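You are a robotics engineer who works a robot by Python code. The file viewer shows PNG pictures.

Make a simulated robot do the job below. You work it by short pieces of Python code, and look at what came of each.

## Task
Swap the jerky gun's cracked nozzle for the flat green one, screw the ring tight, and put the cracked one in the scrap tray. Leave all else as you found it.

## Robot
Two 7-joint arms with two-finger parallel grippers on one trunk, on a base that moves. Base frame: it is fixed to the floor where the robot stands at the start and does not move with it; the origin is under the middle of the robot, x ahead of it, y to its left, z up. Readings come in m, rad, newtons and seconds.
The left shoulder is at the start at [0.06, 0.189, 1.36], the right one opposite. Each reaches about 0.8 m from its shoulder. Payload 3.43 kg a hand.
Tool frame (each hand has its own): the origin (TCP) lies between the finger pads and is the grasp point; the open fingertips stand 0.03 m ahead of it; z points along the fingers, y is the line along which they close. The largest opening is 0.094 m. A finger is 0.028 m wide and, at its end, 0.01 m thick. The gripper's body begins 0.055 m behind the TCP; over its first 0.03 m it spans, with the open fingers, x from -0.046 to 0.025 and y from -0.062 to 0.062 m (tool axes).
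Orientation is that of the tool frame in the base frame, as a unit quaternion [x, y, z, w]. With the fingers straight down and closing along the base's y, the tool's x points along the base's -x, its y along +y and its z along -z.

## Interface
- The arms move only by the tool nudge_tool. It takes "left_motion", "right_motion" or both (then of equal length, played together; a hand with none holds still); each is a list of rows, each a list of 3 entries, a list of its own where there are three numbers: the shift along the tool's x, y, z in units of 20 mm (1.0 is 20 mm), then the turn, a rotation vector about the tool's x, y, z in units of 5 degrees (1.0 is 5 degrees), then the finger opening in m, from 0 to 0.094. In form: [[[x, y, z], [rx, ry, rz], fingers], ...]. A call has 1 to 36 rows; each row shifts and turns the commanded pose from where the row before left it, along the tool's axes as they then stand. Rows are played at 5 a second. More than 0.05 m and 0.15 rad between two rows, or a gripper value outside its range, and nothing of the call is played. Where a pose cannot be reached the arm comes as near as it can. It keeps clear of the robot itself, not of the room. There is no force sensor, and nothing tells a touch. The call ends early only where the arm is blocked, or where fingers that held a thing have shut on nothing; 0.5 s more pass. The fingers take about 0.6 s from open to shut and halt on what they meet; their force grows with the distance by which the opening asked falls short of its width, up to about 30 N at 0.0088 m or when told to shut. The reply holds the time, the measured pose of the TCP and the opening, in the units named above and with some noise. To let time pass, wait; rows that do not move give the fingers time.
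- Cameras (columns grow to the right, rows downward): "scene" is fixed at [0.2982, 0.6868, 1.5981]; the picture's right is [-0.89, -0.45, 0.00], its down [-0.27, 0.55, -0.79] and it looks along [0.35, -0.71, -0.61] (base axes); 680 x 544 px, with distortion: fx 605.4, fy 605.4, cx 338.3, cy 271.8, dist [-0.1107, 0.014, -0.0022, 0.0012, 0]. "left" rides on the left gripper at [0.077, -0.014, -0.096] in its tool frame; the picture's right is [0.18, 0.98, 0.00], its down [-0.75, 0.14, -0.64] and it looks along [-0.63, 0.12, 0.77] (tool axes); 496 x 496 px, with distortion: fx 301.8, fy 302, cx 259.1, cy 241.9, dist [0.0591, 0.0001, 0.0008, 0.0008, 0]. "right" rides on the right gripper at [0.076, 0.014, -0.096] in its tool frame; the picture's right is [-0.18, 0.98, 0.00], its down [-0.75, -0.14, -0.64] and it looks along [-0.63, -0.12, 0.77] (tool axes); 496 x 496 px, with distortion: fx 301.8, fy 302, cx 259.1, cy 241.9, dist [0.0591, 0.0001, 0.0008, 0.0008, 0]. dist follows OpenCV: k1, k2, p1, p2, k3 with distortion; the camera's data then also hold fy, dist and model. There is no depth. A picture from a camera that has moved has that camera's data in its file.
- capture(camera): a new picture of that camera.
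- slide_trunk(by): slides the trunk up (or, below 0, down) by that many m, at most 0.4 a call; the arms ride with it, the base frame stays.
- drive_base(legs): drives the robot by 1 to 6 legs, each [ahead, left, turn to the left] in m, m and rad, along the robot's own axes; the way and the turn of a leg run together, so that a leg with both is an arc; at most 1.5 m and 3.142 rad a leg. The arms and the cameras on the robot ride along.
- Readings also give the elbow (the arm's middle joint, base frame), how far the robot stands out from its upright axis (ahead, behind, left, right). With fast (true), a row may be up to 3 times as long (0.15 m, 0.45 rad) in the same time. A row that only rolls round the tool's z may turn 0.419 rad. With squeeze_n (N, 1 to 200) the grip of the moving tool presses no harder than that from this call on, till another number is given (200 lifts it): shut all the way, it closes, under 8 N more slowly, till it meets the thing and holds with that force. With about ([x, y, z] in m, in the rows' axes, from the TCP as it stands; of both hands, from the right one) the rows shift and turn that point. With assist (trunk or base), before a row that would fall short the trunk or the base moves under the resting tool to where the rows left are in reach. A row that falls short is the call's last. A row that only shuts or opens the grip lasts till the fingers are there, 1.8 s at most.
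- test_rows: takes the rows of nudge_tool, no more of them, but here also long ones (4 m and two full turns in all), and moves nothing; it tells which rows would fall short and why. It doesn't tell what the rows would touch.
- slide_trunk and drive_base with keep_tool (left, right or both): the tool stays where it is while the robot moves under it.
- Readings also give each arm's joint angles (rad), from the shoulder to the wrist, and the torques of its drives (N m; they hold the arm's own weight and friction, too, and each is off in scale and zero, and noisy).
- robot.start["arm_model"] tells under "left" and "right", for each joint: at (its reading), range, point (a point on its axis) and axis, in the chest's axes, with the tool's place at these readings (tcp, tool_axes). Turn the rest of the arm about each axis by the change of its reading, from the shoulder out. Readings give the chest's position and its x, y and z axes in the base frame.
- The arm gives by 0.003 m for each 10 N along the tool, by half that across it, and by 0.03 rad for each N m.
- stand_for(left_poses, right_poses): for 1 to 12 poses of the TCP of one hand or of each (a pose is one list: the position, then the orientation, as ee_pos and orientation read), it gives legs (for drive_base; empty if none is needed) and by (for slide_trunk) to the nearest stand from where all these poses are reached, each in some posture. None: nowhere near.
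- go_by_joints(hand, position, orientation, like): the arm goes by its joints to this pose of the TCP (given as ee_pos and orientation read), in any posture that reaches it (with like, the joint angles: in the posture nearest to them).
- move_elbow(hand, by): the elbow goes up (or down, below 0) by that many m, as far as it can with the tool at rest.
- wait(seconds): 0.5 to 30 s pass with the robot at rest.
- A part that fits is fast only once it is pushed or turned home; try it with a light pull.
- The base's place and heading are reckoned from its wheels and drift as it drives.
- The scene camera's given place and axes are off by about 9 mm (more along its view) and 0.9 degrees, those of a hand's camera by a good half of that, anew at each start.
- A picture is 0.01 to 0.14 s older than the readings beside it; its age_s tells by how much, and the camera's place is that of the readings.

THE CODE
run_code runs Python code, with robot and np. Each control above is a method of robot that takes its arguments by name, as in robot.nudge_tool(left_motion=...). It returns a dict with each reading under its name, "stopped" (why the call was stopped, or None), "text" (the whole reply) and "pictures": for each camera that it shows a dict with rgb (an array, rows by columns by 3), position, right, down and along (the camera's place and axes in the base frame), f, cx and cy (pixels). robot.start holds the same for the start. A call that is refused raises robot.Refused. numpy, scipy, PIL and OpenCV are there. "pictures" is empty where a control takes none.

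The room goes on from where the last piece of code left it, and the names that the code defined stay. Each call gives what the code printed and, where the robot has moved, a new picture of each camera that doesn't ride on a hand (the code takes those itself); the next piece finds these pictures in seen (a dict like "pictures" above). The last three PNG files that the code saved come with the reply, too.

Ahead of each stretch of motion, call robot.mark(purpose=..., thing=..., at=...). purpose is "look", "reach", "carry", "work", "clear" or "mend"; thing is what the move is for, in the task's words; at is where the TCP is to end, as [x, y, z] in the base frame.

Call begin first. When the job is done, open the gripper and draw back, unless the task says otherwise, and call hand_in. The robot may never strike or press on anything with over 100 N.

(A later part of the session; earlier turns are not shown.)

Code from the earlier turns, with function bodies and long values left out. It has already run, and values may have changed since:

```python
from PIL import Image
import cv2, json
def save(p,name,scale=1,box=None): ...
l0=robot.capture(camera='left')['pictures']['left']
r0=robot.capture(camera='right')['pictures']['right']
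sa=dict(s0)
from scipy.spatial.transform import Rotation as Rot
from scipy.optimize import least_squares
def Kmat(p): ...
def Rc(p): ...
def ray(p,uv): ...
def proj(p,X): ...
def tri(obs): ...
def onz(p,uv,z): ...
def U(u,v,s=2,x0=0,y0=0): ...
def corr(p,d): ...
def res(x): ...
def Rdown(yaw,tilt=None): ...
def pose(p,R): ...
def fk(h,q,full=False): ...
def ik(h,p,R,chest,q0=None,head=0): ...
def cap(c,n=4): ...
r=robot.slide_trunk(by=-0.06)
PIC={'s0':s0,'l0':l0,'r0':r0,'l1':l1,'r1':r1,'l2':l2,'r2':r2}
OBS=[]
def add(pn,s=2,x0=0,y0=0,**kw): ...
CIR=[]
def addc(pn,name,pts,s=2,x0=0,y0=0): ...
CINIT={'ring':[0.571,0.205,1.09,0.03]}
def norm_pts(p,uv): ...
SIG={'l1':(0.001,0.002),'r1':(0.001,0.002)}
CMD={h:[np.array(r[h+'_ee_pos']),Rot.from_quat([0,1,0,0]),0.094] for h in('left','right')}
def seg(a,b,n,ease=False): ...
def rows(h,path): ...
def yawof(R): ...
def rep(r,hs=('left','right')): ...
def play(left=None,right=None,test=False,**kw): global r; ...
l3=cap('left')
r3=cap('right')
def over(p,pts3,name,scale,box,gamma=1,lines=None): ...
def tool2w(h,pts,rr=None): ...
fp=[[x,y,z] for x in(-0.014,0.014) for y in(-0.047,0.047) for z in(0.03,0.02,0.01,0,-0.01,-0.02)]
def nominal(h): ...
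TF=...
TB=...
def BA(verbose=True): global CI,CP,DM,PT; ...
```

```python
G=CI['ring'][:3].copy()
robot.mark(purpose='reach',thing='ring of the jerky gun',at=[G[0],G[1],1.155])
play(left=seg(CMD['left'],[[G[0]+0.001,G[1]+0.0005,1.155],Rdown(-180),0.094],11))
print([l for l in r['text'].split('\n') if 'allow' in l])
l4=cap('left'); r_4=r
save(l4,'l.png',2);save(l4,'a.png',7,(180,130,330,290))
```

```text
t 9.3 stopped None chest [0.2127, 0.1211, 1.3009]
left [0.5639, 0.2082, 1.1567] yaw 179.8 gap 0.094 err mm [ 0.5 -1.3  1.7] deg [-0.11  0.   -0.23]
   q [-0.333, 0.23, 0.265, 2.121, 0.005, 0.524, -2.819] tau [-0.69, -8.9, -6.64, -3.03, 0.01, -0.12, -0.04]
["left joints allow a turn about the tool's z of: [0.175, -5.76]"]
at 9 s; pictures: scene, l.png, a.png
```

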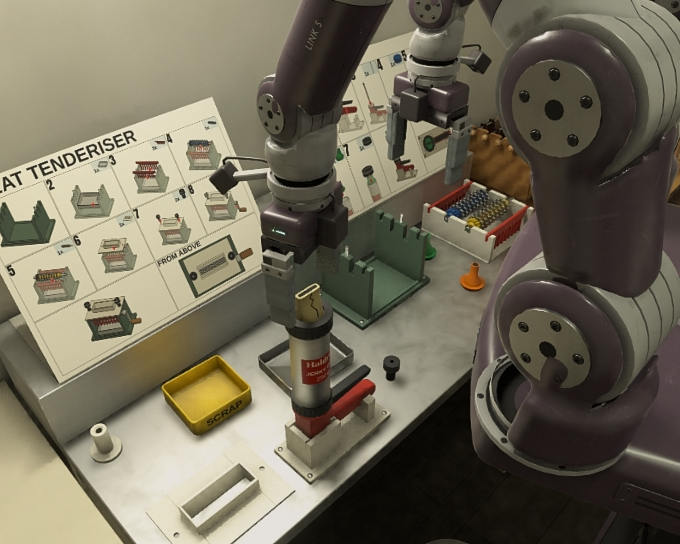

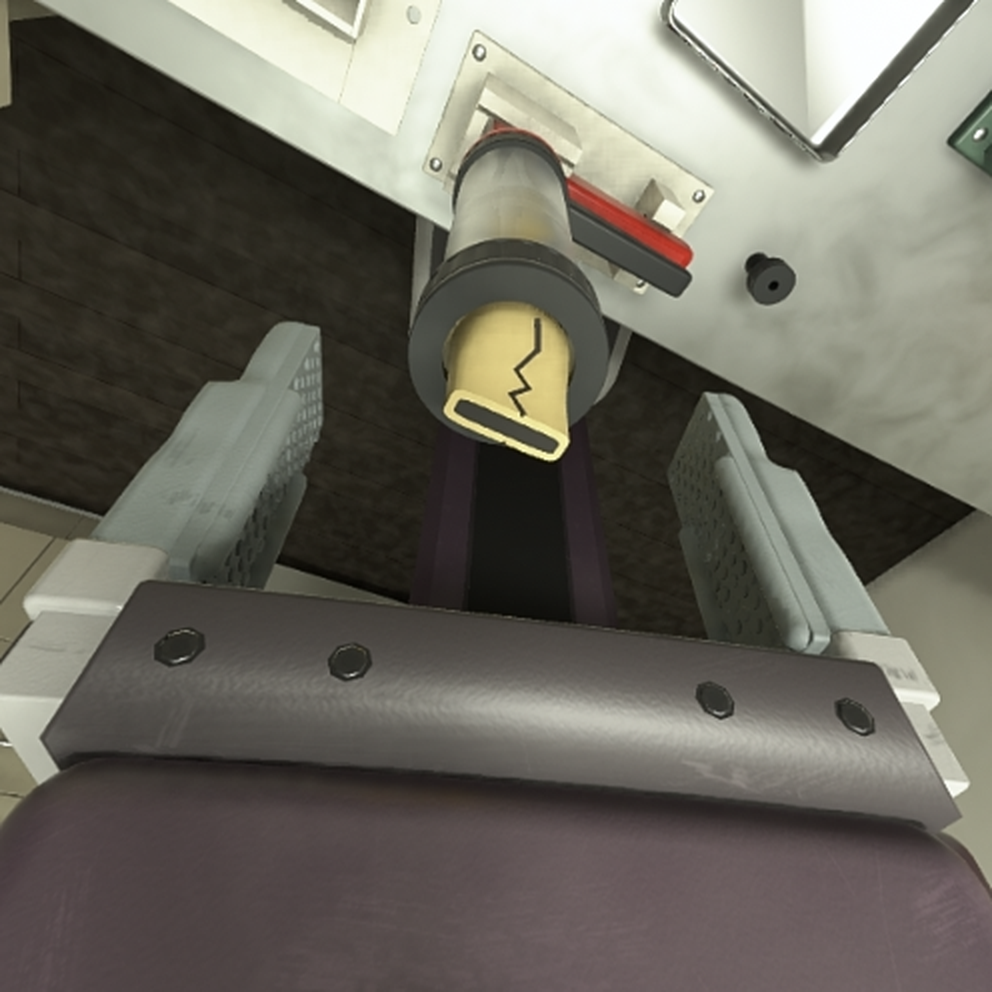

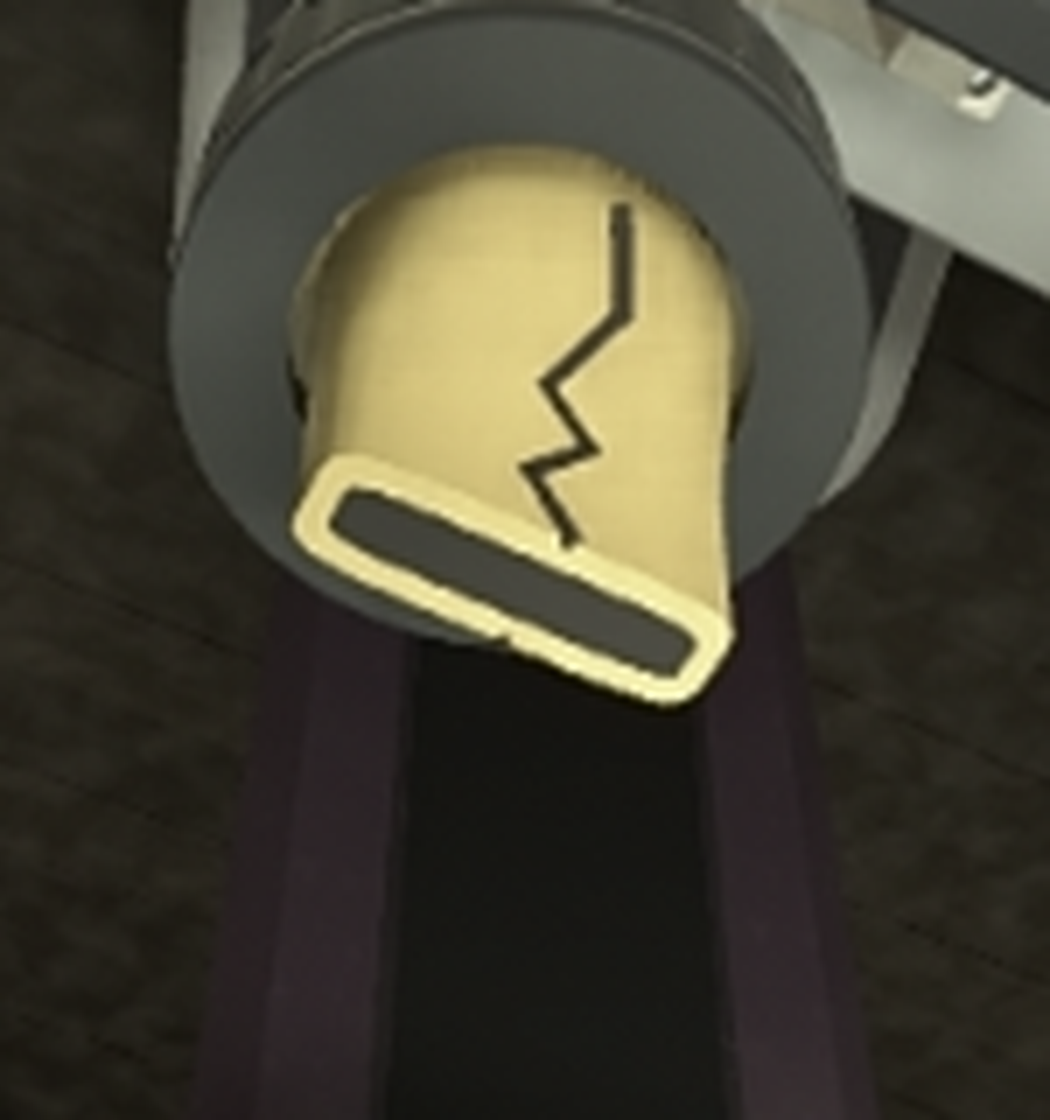

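```python
PIC['l4']=l4
add('l4',scrFL=(479,52),scrNL=(435,164),scrFR=(699,196),hole1=(413,14),nut=(773,286),gscr=(980,134))
add('l4',7,180,130,tip=(511,580))
ring4=[(510,18),(650,40),(780,130),(855,250),(868,350),(845,465),(780,550),(440,638),(320,595),(220,495),(170,350),(190,230),(260,115),(380,40)]
addc('l4','ring',ring4,7,180,130)
BA()
def toolcam(p):
    h=p['cam']; o,R=nominal(h); q=dict(p); q['position']=o+R@DM[h][:3]; q['right'],q['down'],q['along']=(R@cv2.Rodrigues(DM[h][3:])[0]).T; return q
def fitcirc(p,uvs,rad=None,z=None,x0=(0,0,0.03)):
    O=[ray(p,uv) for uv in uvs]
    def f(x):
        zz=x[2] if z is None else z; rr=rad if rad is not None else x[2]
        X=np.array([o+d*(zz-o[2])/d[2] for o,d in O]); return np.linalg.norm(X[:,:2]-x[:2],axis=1)-rr
    s=least_squares(f,np.array(x0,float),x_scale=0.01); return s.x,np.sqrt(np.mean(s.fun**2))
tc=toolcam(l4); c,e=fitcirc(tc,[U(u,v,7,180,130) for u,v in ring4],rad=CI['ring'][3]); print(c,e, 'cmd frame',CMD['left'][0]+CMD['left'][1].apply(c))
G=CI['ring'][:3].copy()
zt_=PT['tip'][2]
print('tip outline',[onz(CP['l4'],U(u,v,7,180,130),zt_)[:2]-PT['tip'][:2] for u,v in [(308,488),(720,670),(540,528),(485,632),(338,505),(689,660)]])
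def circ(c,r_,z,n=48): a=np.linspace(0,2*np.pi,n,endpoint=False); return np.c_[c[0]+r_*np.cos(a),c[1]+r_*np.sin(a),np.full(n,z)]
q=dict(CP['s0']);q['rgb']=sa['rgb']
over(q,np.r_[circ(G,0.0294,G[2]),circ(G,0.03,G[2]-0.02)],'a.png',12,(270,275,350,355),0.6)
over(CP['l3'],np.r_[circ(G,0.0294,G[2]),circ(G,0.0195,G[2]),circ(G,0.03,G[2]-0.02)],'b.png',9,(195,140,305,255),0.6)
d=PT['scrNL']-PT['scrNR']; print('stand dir',np.degrees(np.arctan2(d[1],d[0])))
```

```text
circ r1 ring 0.44
  circ l1 ring 0.78
  circ s0 ring 0.38
  circ l3 ring 0.22
  circ l4 ring 0.4
cost 58.10781273791537 {'s': array([ 0.0117,  0.0046,  0.013 , -0.0097,  0.0026, -0.0039]), 'l': array([ 0.0022, -0.0025, -0.0121, -0.0112,  0.0019,  0.0027]), 'r': array([ 0.0005,  0.0022,  0.0072, -0.0051,  0.014 , -0.0033])} [ 0.001   0.0029 -0.0004] [ 0.0137  0.0479  0.0299  0.0246  0.0216  0.0394 -0.0645]
cr1 [0.5459 0.2146 1.1039]; cr2 [0.5504 0.21   1.1097]; cr3 [0.5562 0.2123 1.1162]; cr4 [0.5557 0.2084 1.1219]; cr5 [0.5575 0.213  1.1282]; gscr [ 0.6134 -0.0687  0.8327]; gscr2 [ 0.5561 -0.2415  0.8327]; gscr3 [ 0.7176 -0.1027  0.8327]; hole1 [0.6136 0.2739 0.8259]; hole2 [0.6594 0.4166 0.8258]; nut [0.5171 0.0227 0.8604]; orange [ 0.4664 -0.2752  0.8737]; pinL [ 0.6607 -0.1012  0.9646]; pinR [ 0.6144 -0.244   0.9636]; scrFL [0.6045 0.2357 0.8305]; scrFR [0.555  0.0836 0.8306]; scrNL [0.5437 0.2553 0.8305]; scrNR [0.4945 0.1034 0.8305]; tip [0.5625 0.2097 1.1336]; white [0.8389 0.3548 0.8726]; {'ring': array([0.5623, 0.2092, 1.1021, 0.0293])} [0.0003 0.0003 0.0011 0.0001]
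[-0.0014 -0.0002  0.0546] 0.00021878541660266655 cmd frame [0.562  0.2097 1.1004]
tip outline [array([0.0054, 0.0154]), array([-0.0052, -0.0168]), array([ 0.0049, -0.0012]), array([-0.0048,  0.0012]), array([0.0043, 0.0132]), array([-0.0047, -0.0143])]
stand dir 72.05070616893374
at 9 s; pictures: a.png, b.png
```

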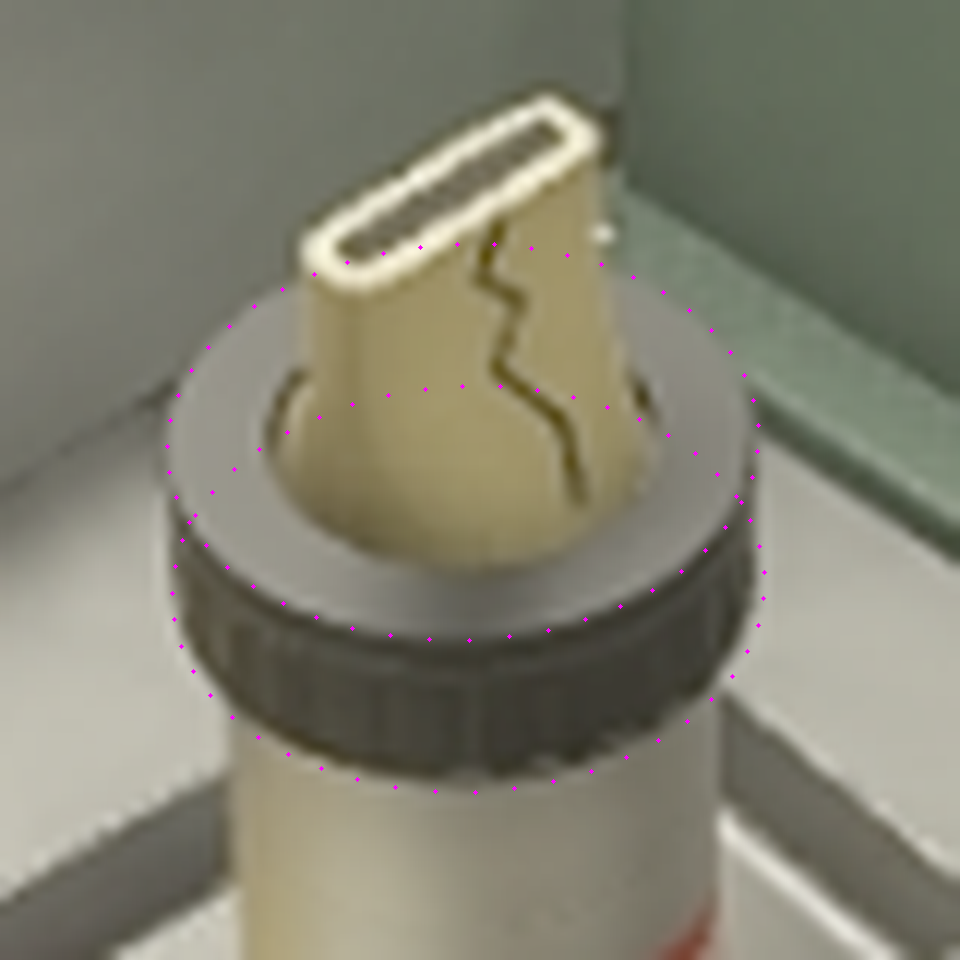

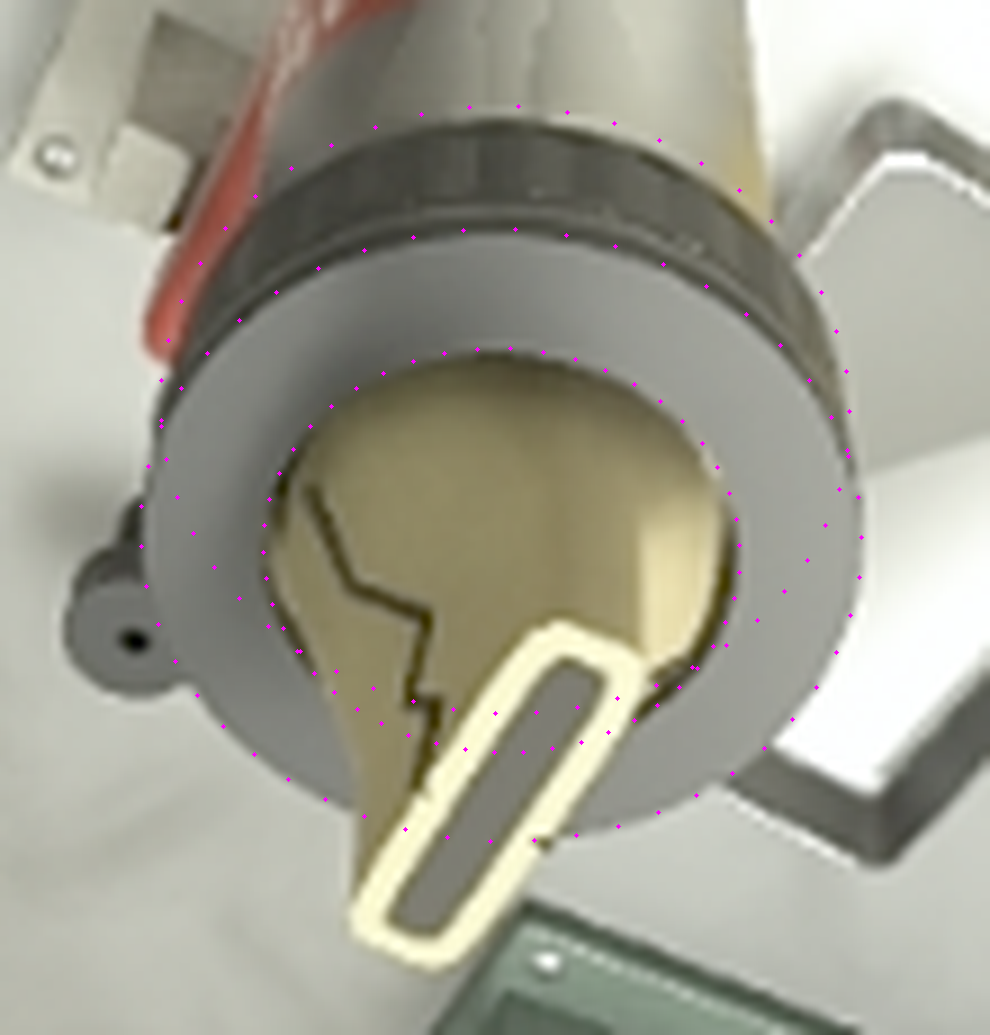

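```python
GL=np.array([0.5620,0.2097,1.1025])
robot.mark(purpose='reach',thing='ring of the jerky gun',at=[0.5623,0.2092,1.104])
p=seg(CMD['left'],[GL,Rdown(-180),0.072],5,True)
p.append([GL,Rdown(-180),0.0])
play(left=p)
l5=cap('left'); s5=cap('scene'); r5=cap('right')
save(l5,'l.png',2)
over(toolcam(l5),np.r_[circ([0,0],0.0293,0.002),circ([0,0],0.0195,0.002)],'a.png',6,(160,120,350,320),0.7)
```

```text
t 11.6 stopped None chest [0.2128, 0.121, 1.3009]
left [0.5616, 0.2081, 1.1022] yaw -180.0 gap 0.0584 err mm [-0.4 -1.6 -0.3] deg [-0.    0.11 -0.  ]
   q [-0.335, 0.344, 0.351, 2.096, -0.002, 0.354, -2.803] tau [-0.47, -9.53, -7.02, -2.57, -0.17, 0.06, -0.04]
at 12 s; pictures: scene, l.png, a.png
```

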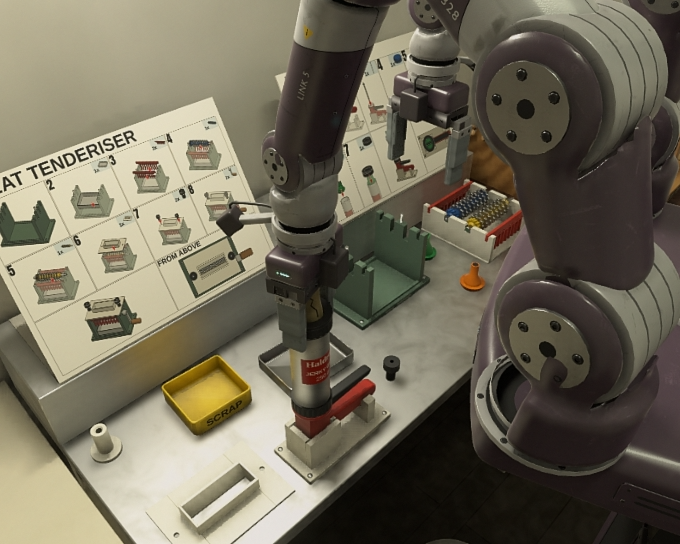

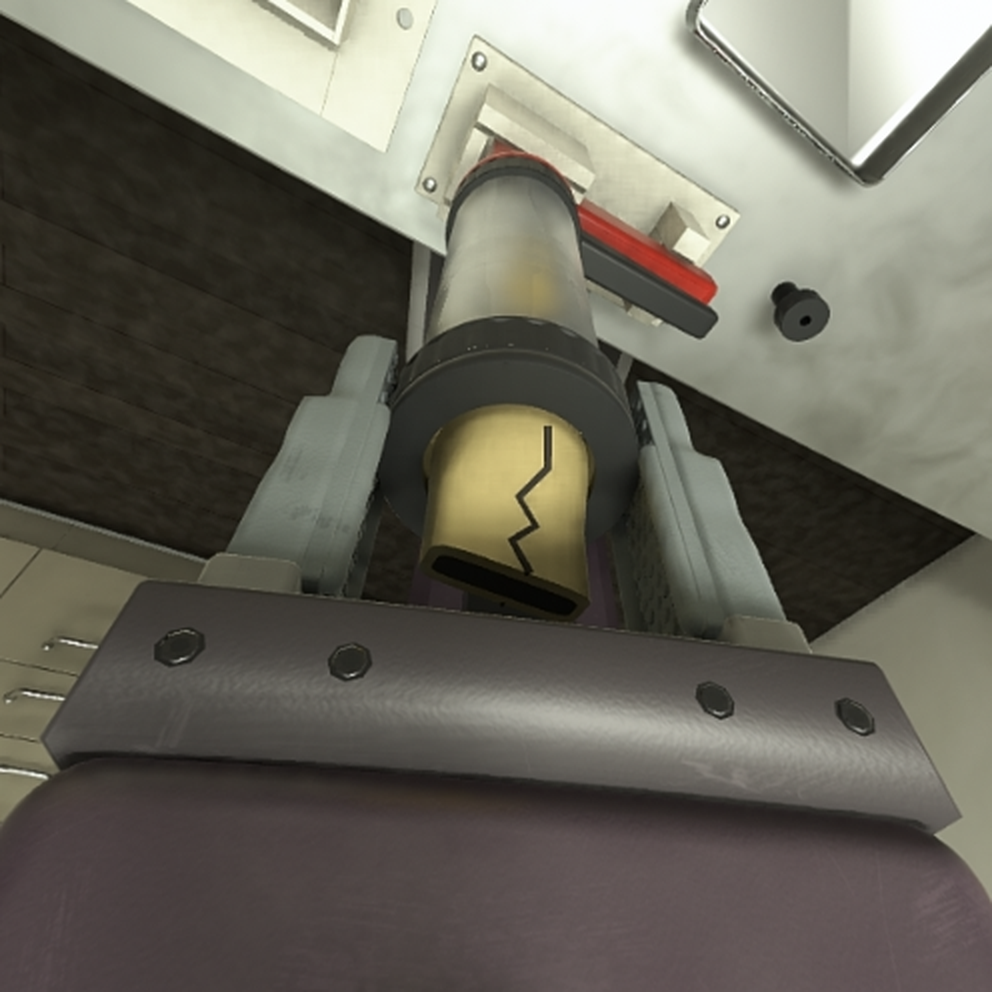

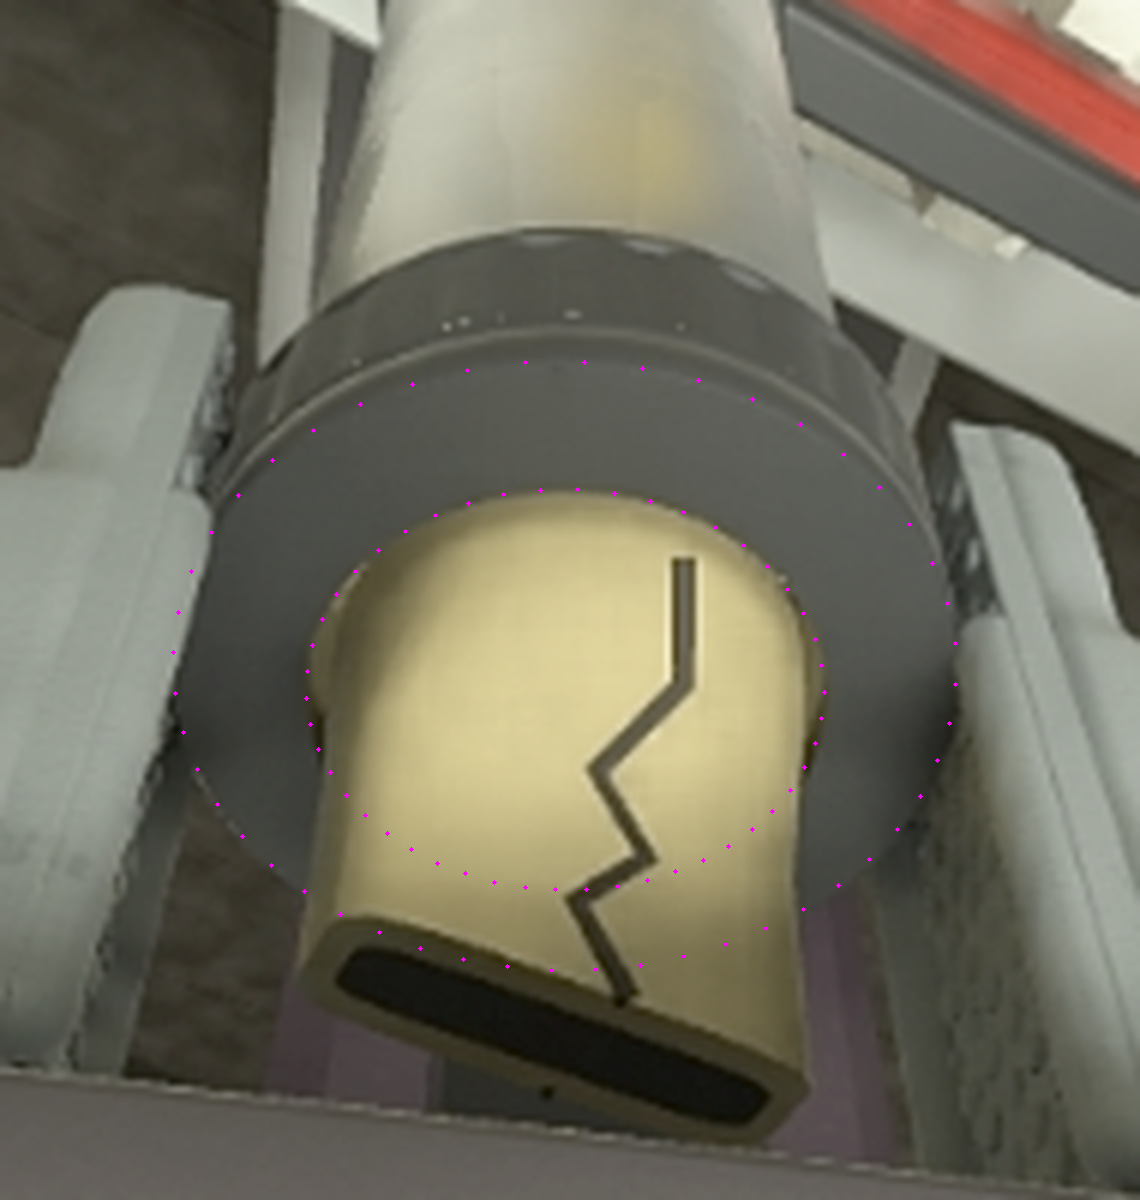

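```python
YAW=-180.
def turn_path(y0,y1,pitch,gap,step=20,p0=None):
    n=int(np.ceil(abs(y1-y0)/step-1e-6)); p0=CMD['left'][0] if p0 is None else p0
    return [[p0+[0,0,pitch*(y1-y0)*i/n/360],Rdown(y0+(y1-y0)*i/n),gap] for i in range(1,n+1)]
robot.mark(purpose='work',thing='ring of the jerky gun',at=[0.5623,0.2092,1.104])
try:
    play(left=turn_path(-180,-60,0.003,0.0,15)); YAW=-60
except robot.Refused as e: print('refused',e)
l6=cap('left'); s6=cap('scene')
over(toolcam(l6),np.r_[circ([0,0],0.0293,0.002),circ([0,0],0.0195,0.002)],'a.png',6,(160,120,350,320),0.7)
def side(ps,name,box,scale):
    ims=[np.array(Image.fromarray(p['rgb']).crop(box).resize(((box[2]-box[0])*scale,(box[3]-box[1])*scale),Image.LANCZOS)) for p in ps]
    Image.fromarray(np.concatenate(ims,1)).save(name)
side([s5,s6],'b.png',(260,260,390,480),5)
```

```text
t 13.6 stopped None chest [0.2122, 0.1205, 1.3004]
left [0.5613, 0.2099, 1.1032] yaw -59.8 gap 0.0584 err mm [-0.7  0.2 -0.3] deg [-0.16 -0.04  0.16]
   q [-0.335, 0.326, 0.37, 2.087, 0.009, 0.356, -0.719] tau [-0.24, -9.17, -6.67, -2.34, -0.07, 0.17, -0.12]
at 14 s; pictures: scene, a.png, b.png
```

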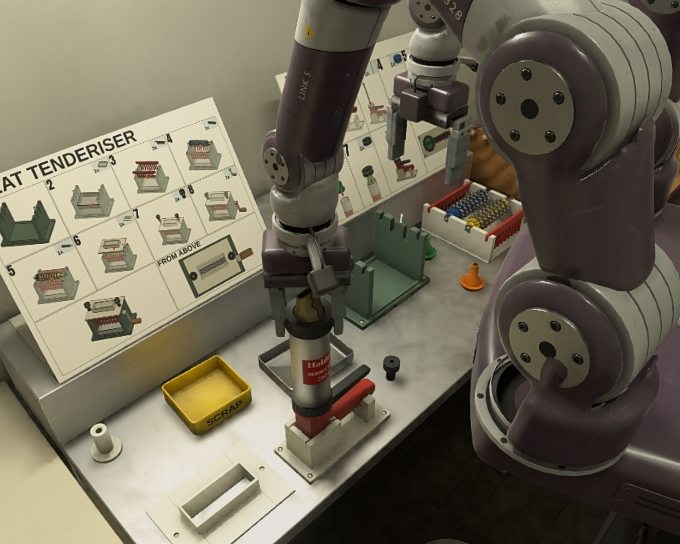

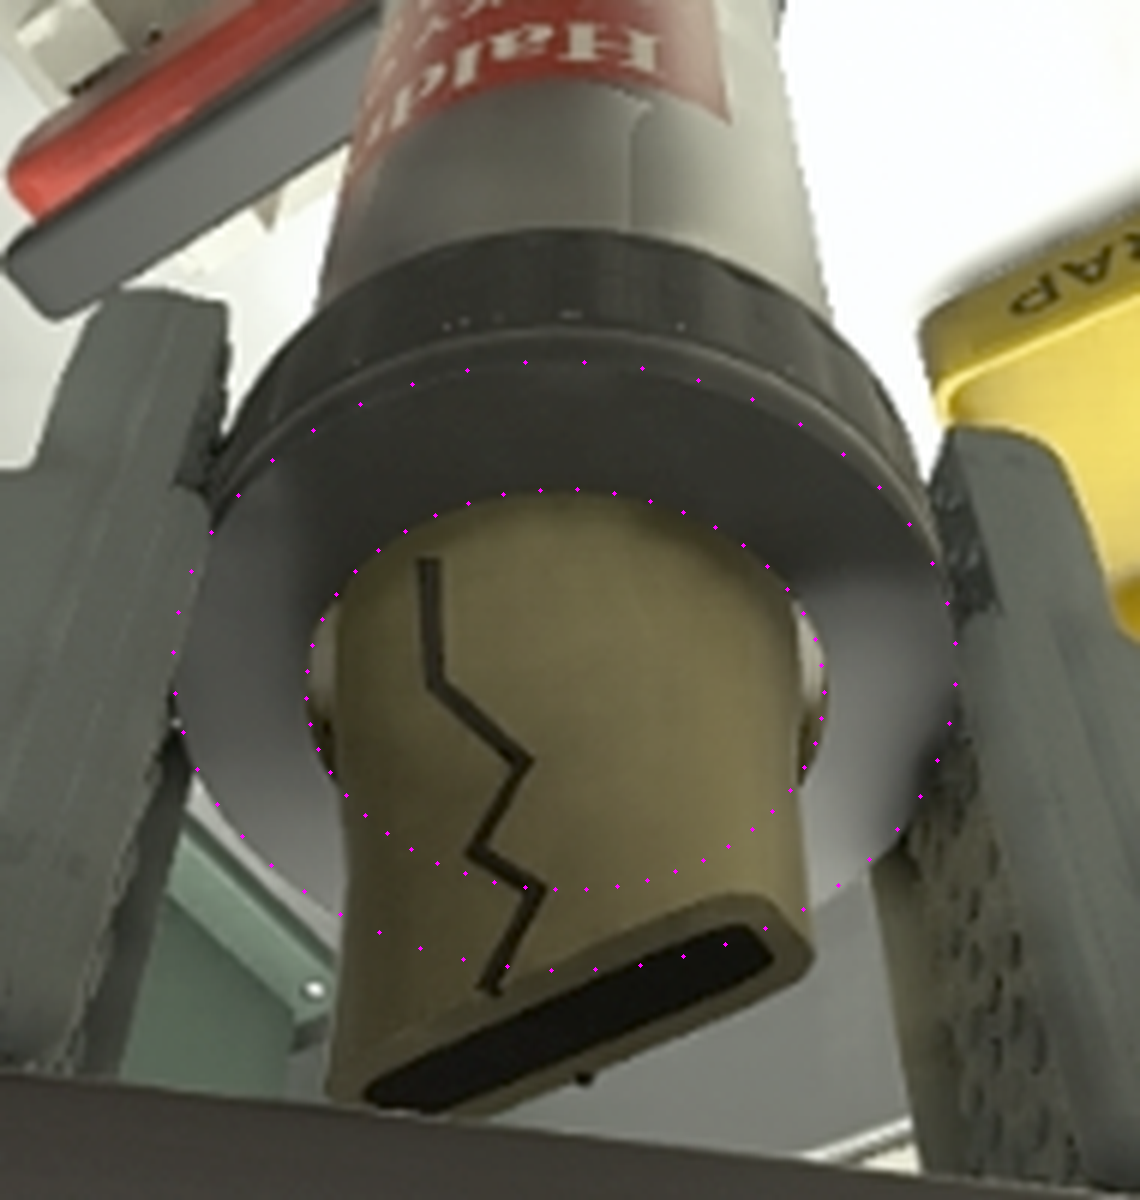

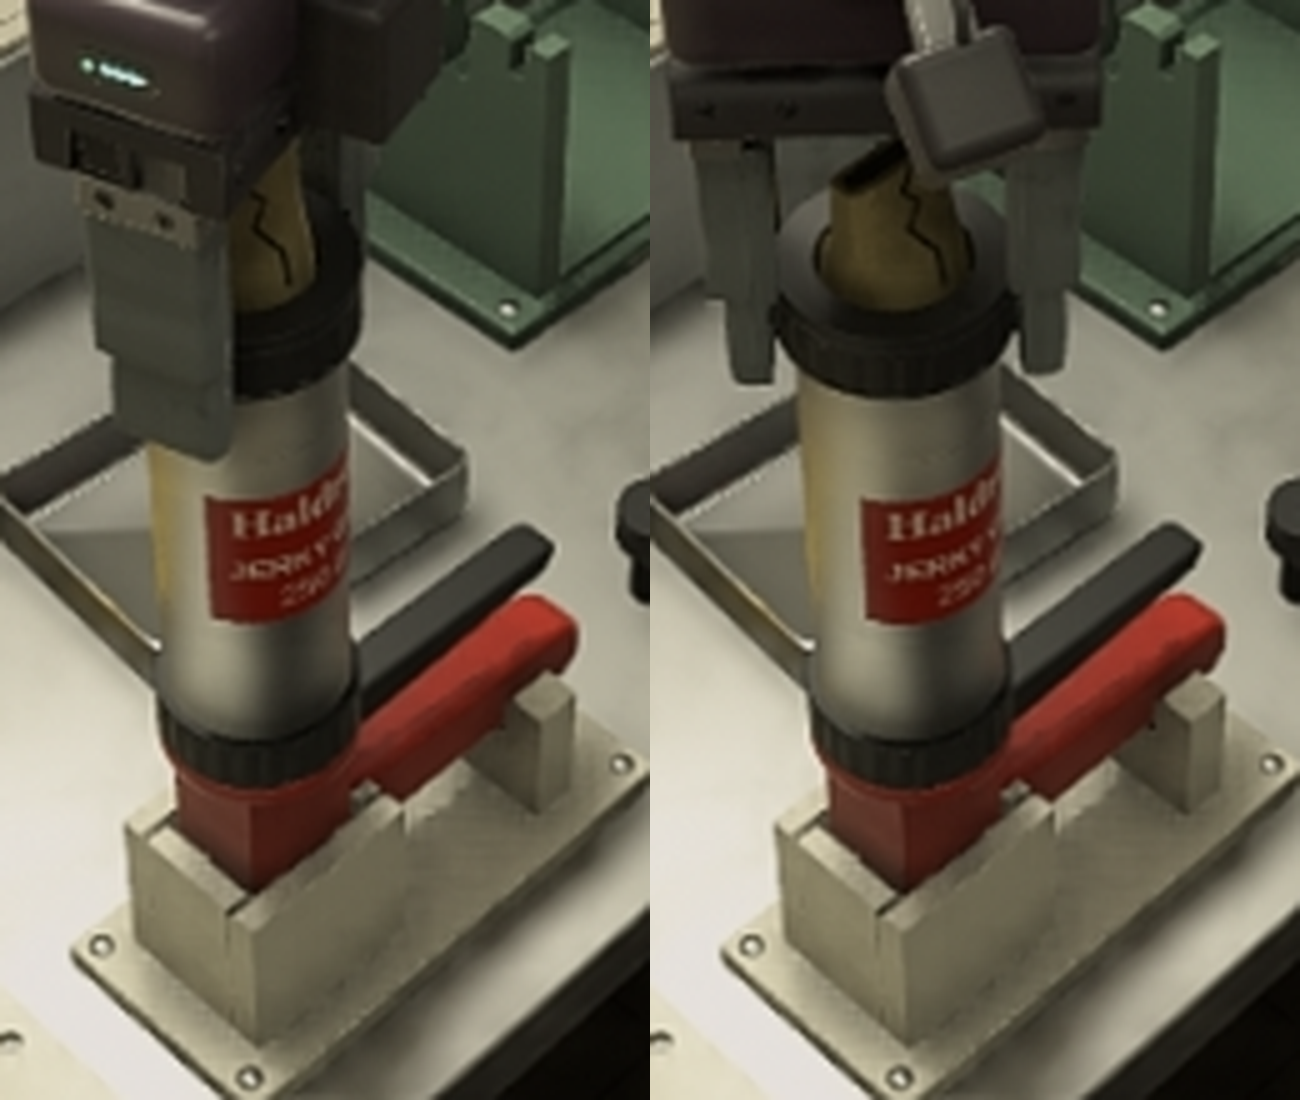

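```python
def onaxis(p,uv):
    o,d=ray(toolcam(p),uv); return o+d*(-o[0]/d[0])
print(onaxis(l5,U(552,1035,6,160,120)),onaxis(l6,U(569,1016,6,160,120)))
play(left=turn_path(-60,145,0.003,0.0,20)); YAW=145
l7=cap('left'); s7=cap('scene')
over(toolcam(l7),np.r_[circ([0,0],0.0293,0.002),circ([0,0],0.0195,0.002)],'a.png',6,(160,120,350,320),0.7)
side([s6,s7],'b.png',(260,260,390,480),5)
```

```text
[ 0.     -0.0005 -0.03  ] [ 0.      0.0006 -0.0283]
t 16.3 stopped None chest [0.2124, 0.1211, 1.3011]
left [0.5618, 0.2106, 1.1044] yaw 145.2 gap 0.0584 err mm [-0.2  0.9 -0.8] deg [0.07 0.22 0.2 ]
   q [-0.335, 0.34, 0.347, 2.098, -0.003, 0.361, 2.871] tau [-0.13, -10.51, -7.71, -2.79, 0.06, 0.03, -0.1]
at 16 s; pictures: scene, a.png, b.png
```

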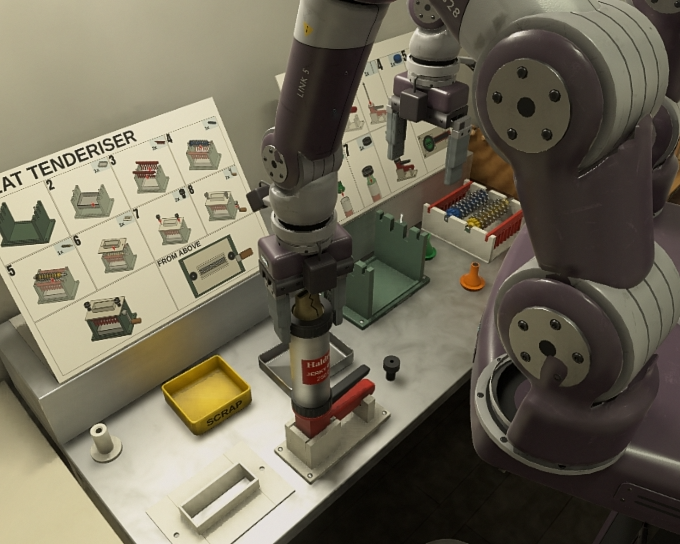

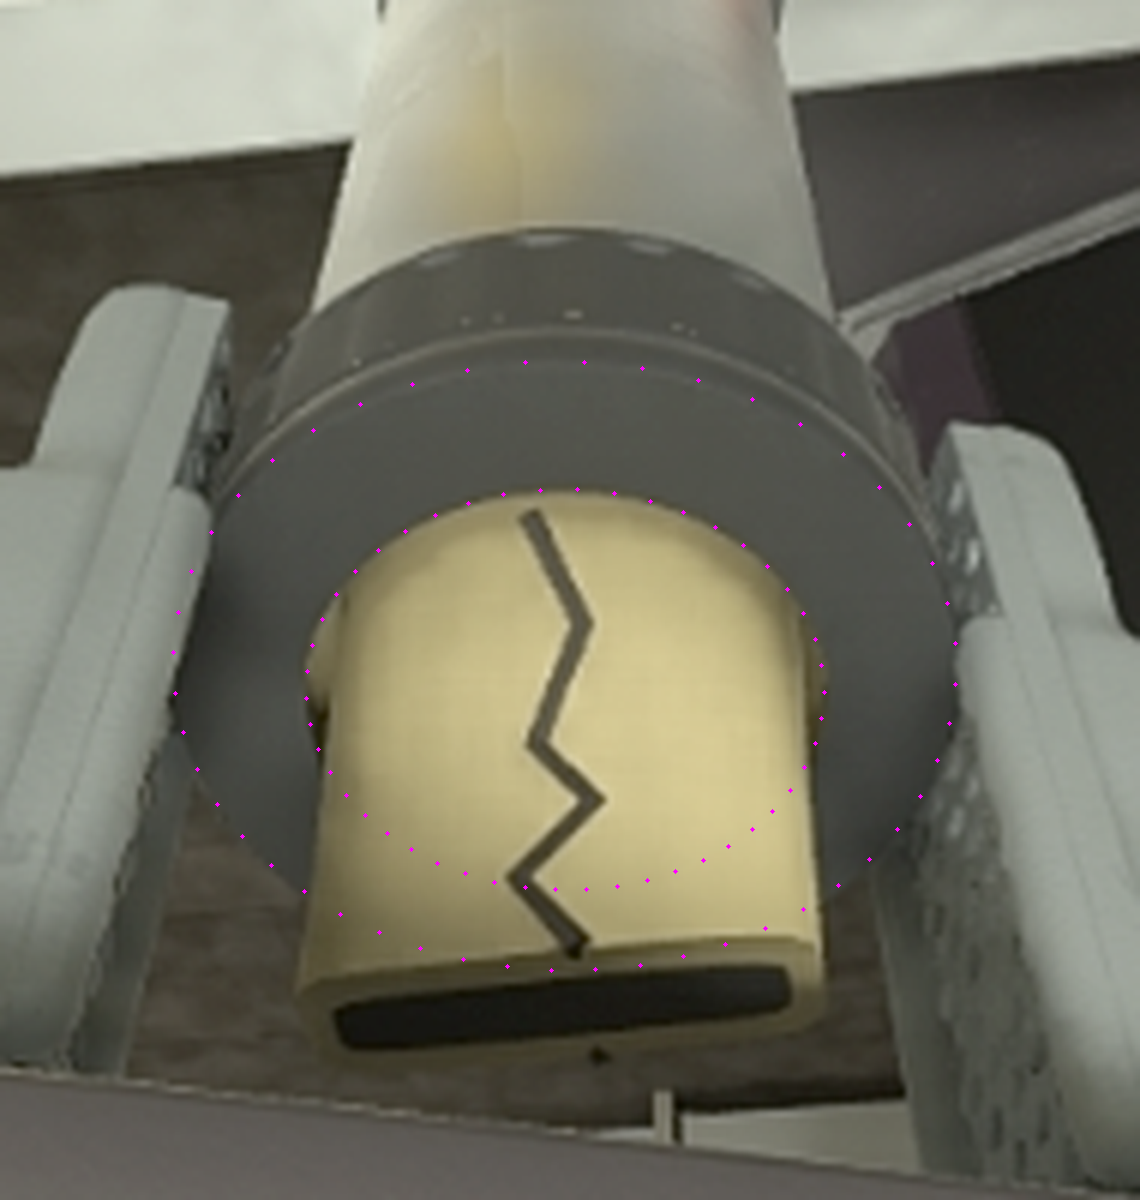

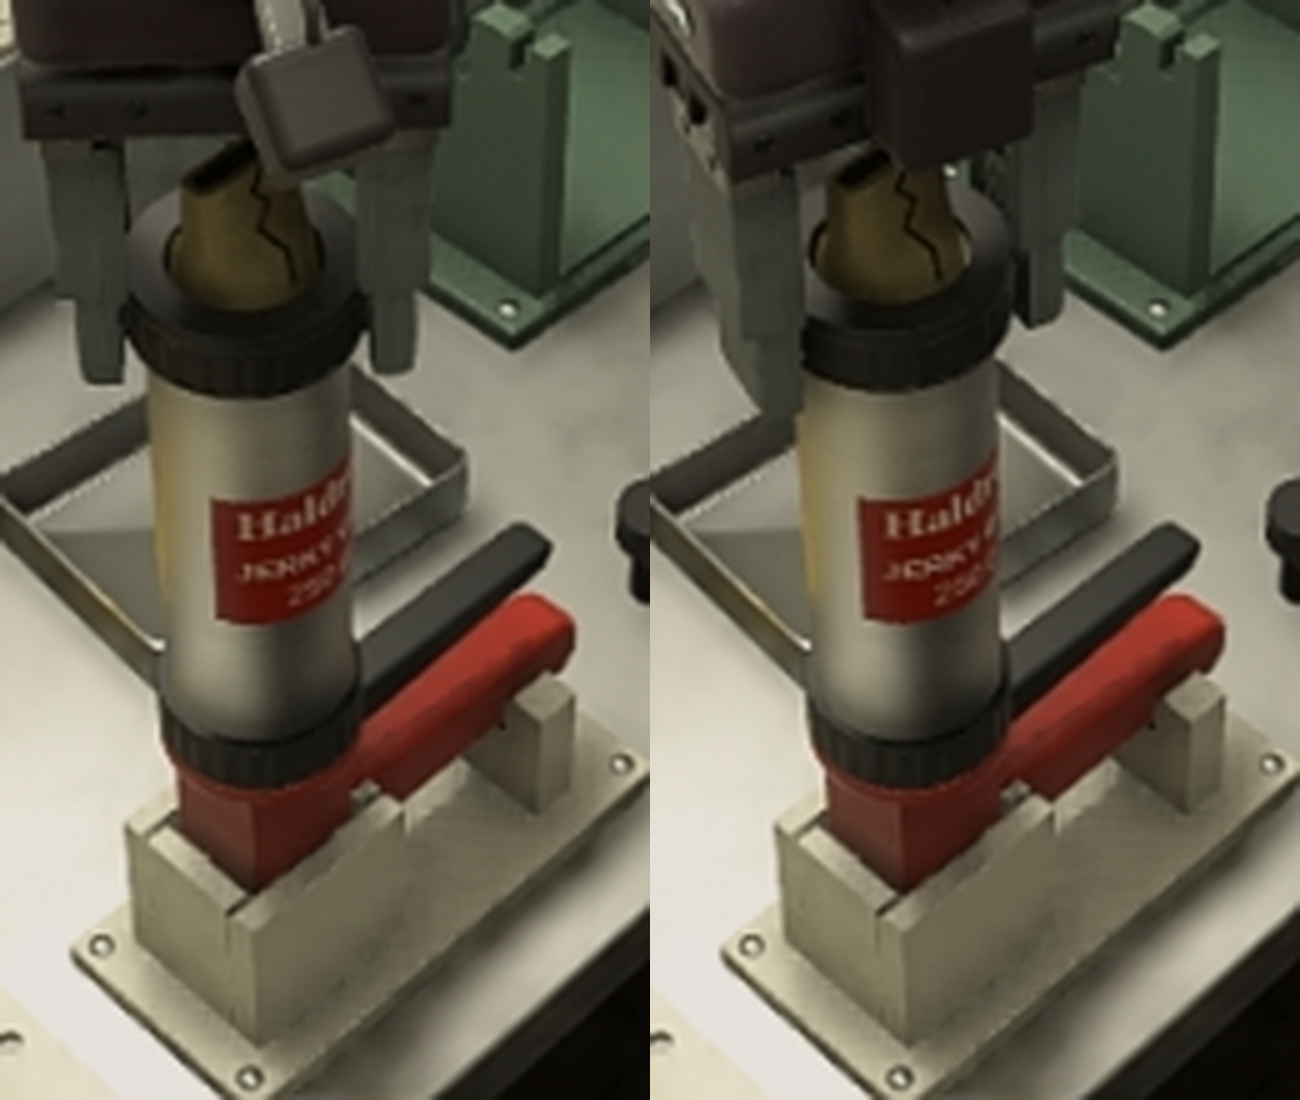

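```python
print(onaxis(l7,U(564,1007,6,160,120)))
robot.mark(purpose='work',thing='ring of the jerky gun',at=[0.5623,0.2092,1.109])
play(left=seg(CMD['left'],[CMD['left'][0]+[0,0,0.004],Rdown(145),0.0],2))
l8=cap('left'); s8=cap('scene')
over(toolcam(l8),np.r_[circ([0,0],0.0293,0.002),circ([0,0],0.0195,0.002)],'a.png',6,(160,120,350,320),0.7)
side([s7,s8],'b.png',(260,260,390,480),5)
```

```text
[ 0.      0.0002 -0.0276]
t 16.9 stopped None chest [0.2124, 0.1212, 1.3011]
left [0.5614, 0.2087, 1.1085] yaw 145.1 gap 0.0584 err mm [-0.6 -1.  -0.7] deg [-0.   -0.    0.09]
   q [-0.339, 0.33, 0.344, 2.103, -0.009, 0.367, 2.876] tau [-0.48, -10.55, -7.45, -2.64, -0.09, 0.08, -0.06]
at 17 s; pictures: scene, a.png, b.png
```

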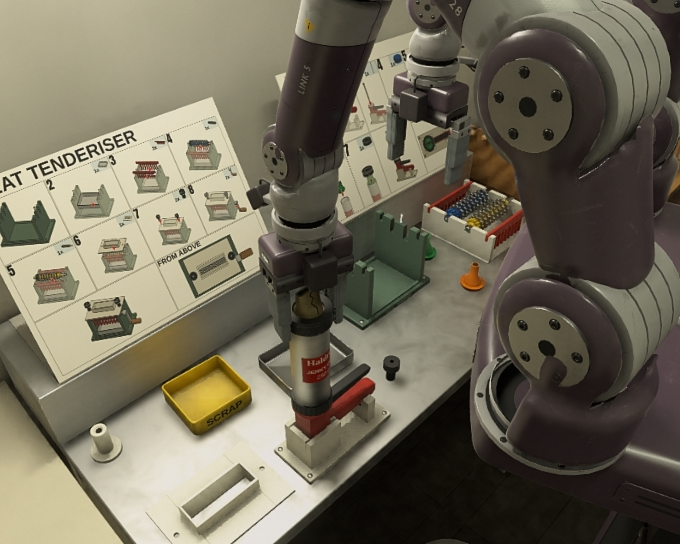

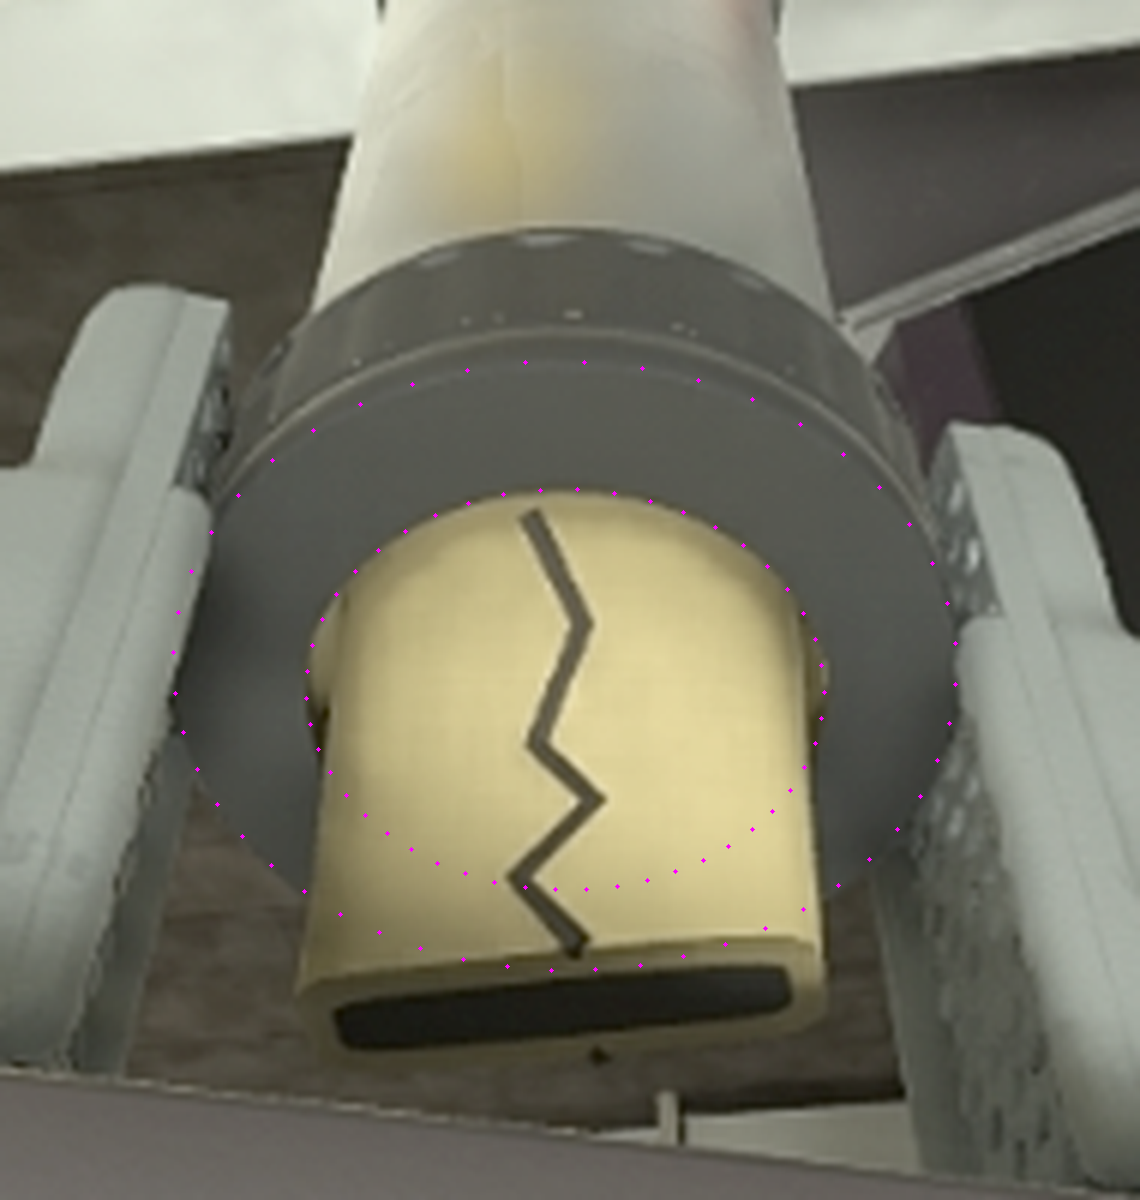

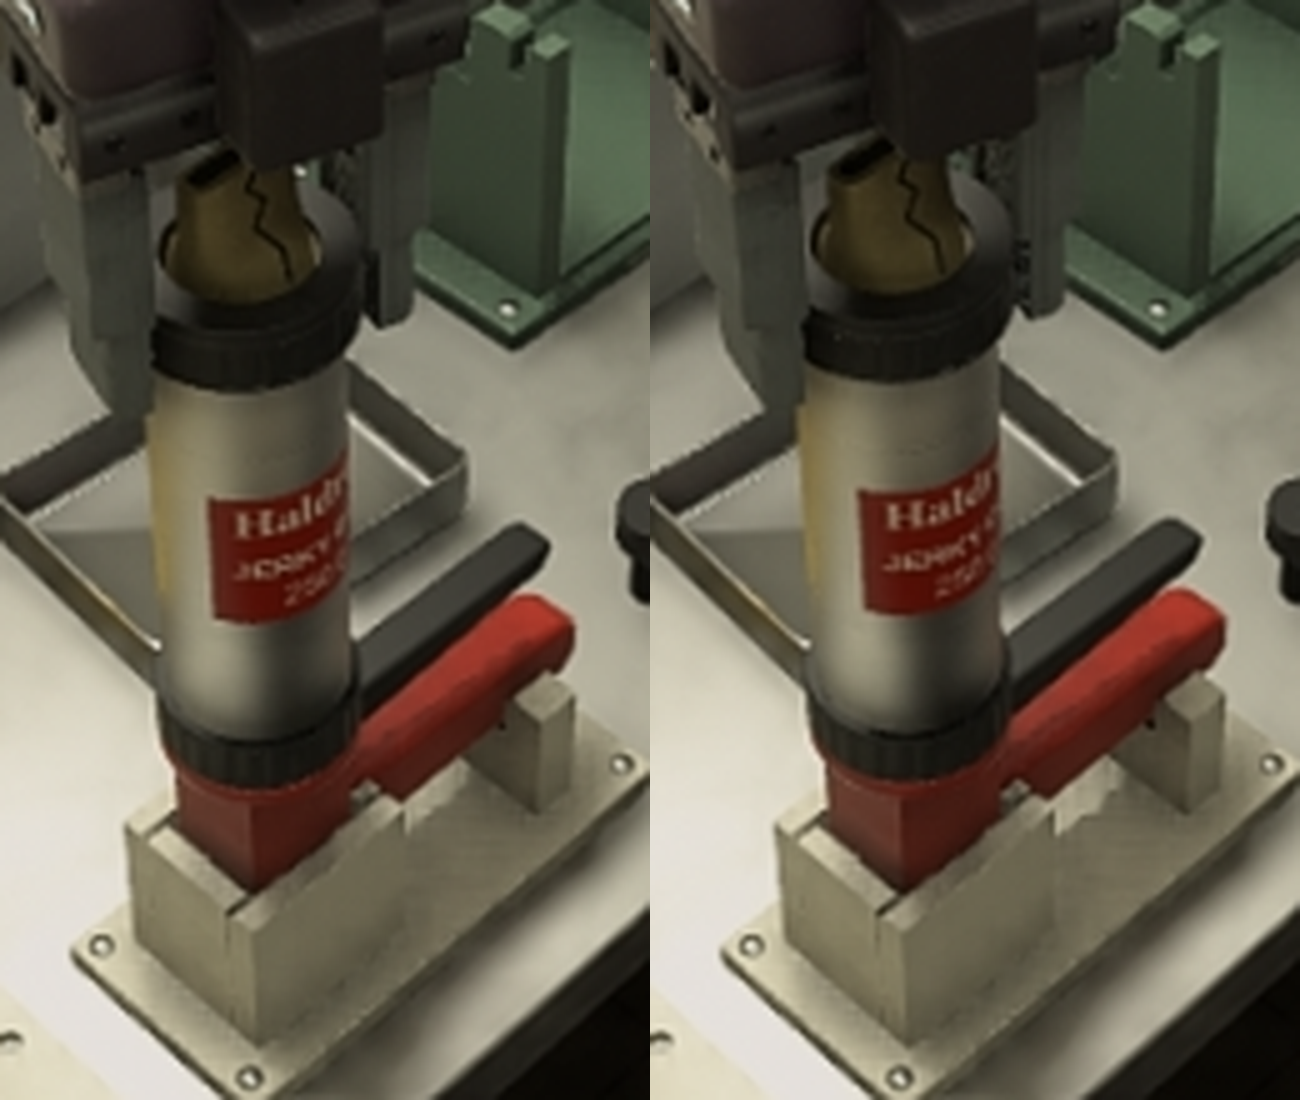

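```python
p0=GL+[0,0,0.0024]
robot.mark(purpose='work',thing='ring of the jerky gun',at=[0.5623,0.2092,1.105])
p=seg(CMD['left'],[p0,Rdown(145),0.0],2)+[[p0,Rdown(145),0.074]]+turn_path(145,-180,0,0.074,22,p0)
play(left=p)
l9=cap('left'); s9=cap('scene')
over(toolcam(l9),np.r_[circ([0,0],0.0293,0.002),circ([0,0],0.0195,0.002)],'a.png',6,(160,120,350,320),0.7)
side([s5,s9],'b.png',(260,260,390,480),5)
```

```text
t 21.1 stopped None chest [0.2112, 0.1215, 1.3032]
left [0.5606, 0.2091, 1.1064] yaw 179.7 gap 0.0743 err mm [-1.4 -0.6  1.5] deg [-0.11 -0.   -0.34]
   q [-0.335, 0.333, 0.358, 2.098, 0.005, 0.351, -2.819] tau [-0.05, -9.55, -6.49, -2.36, -0.07, -0.08, -0.05]
at 21 s; pictures: scene, a.png, b.png
```

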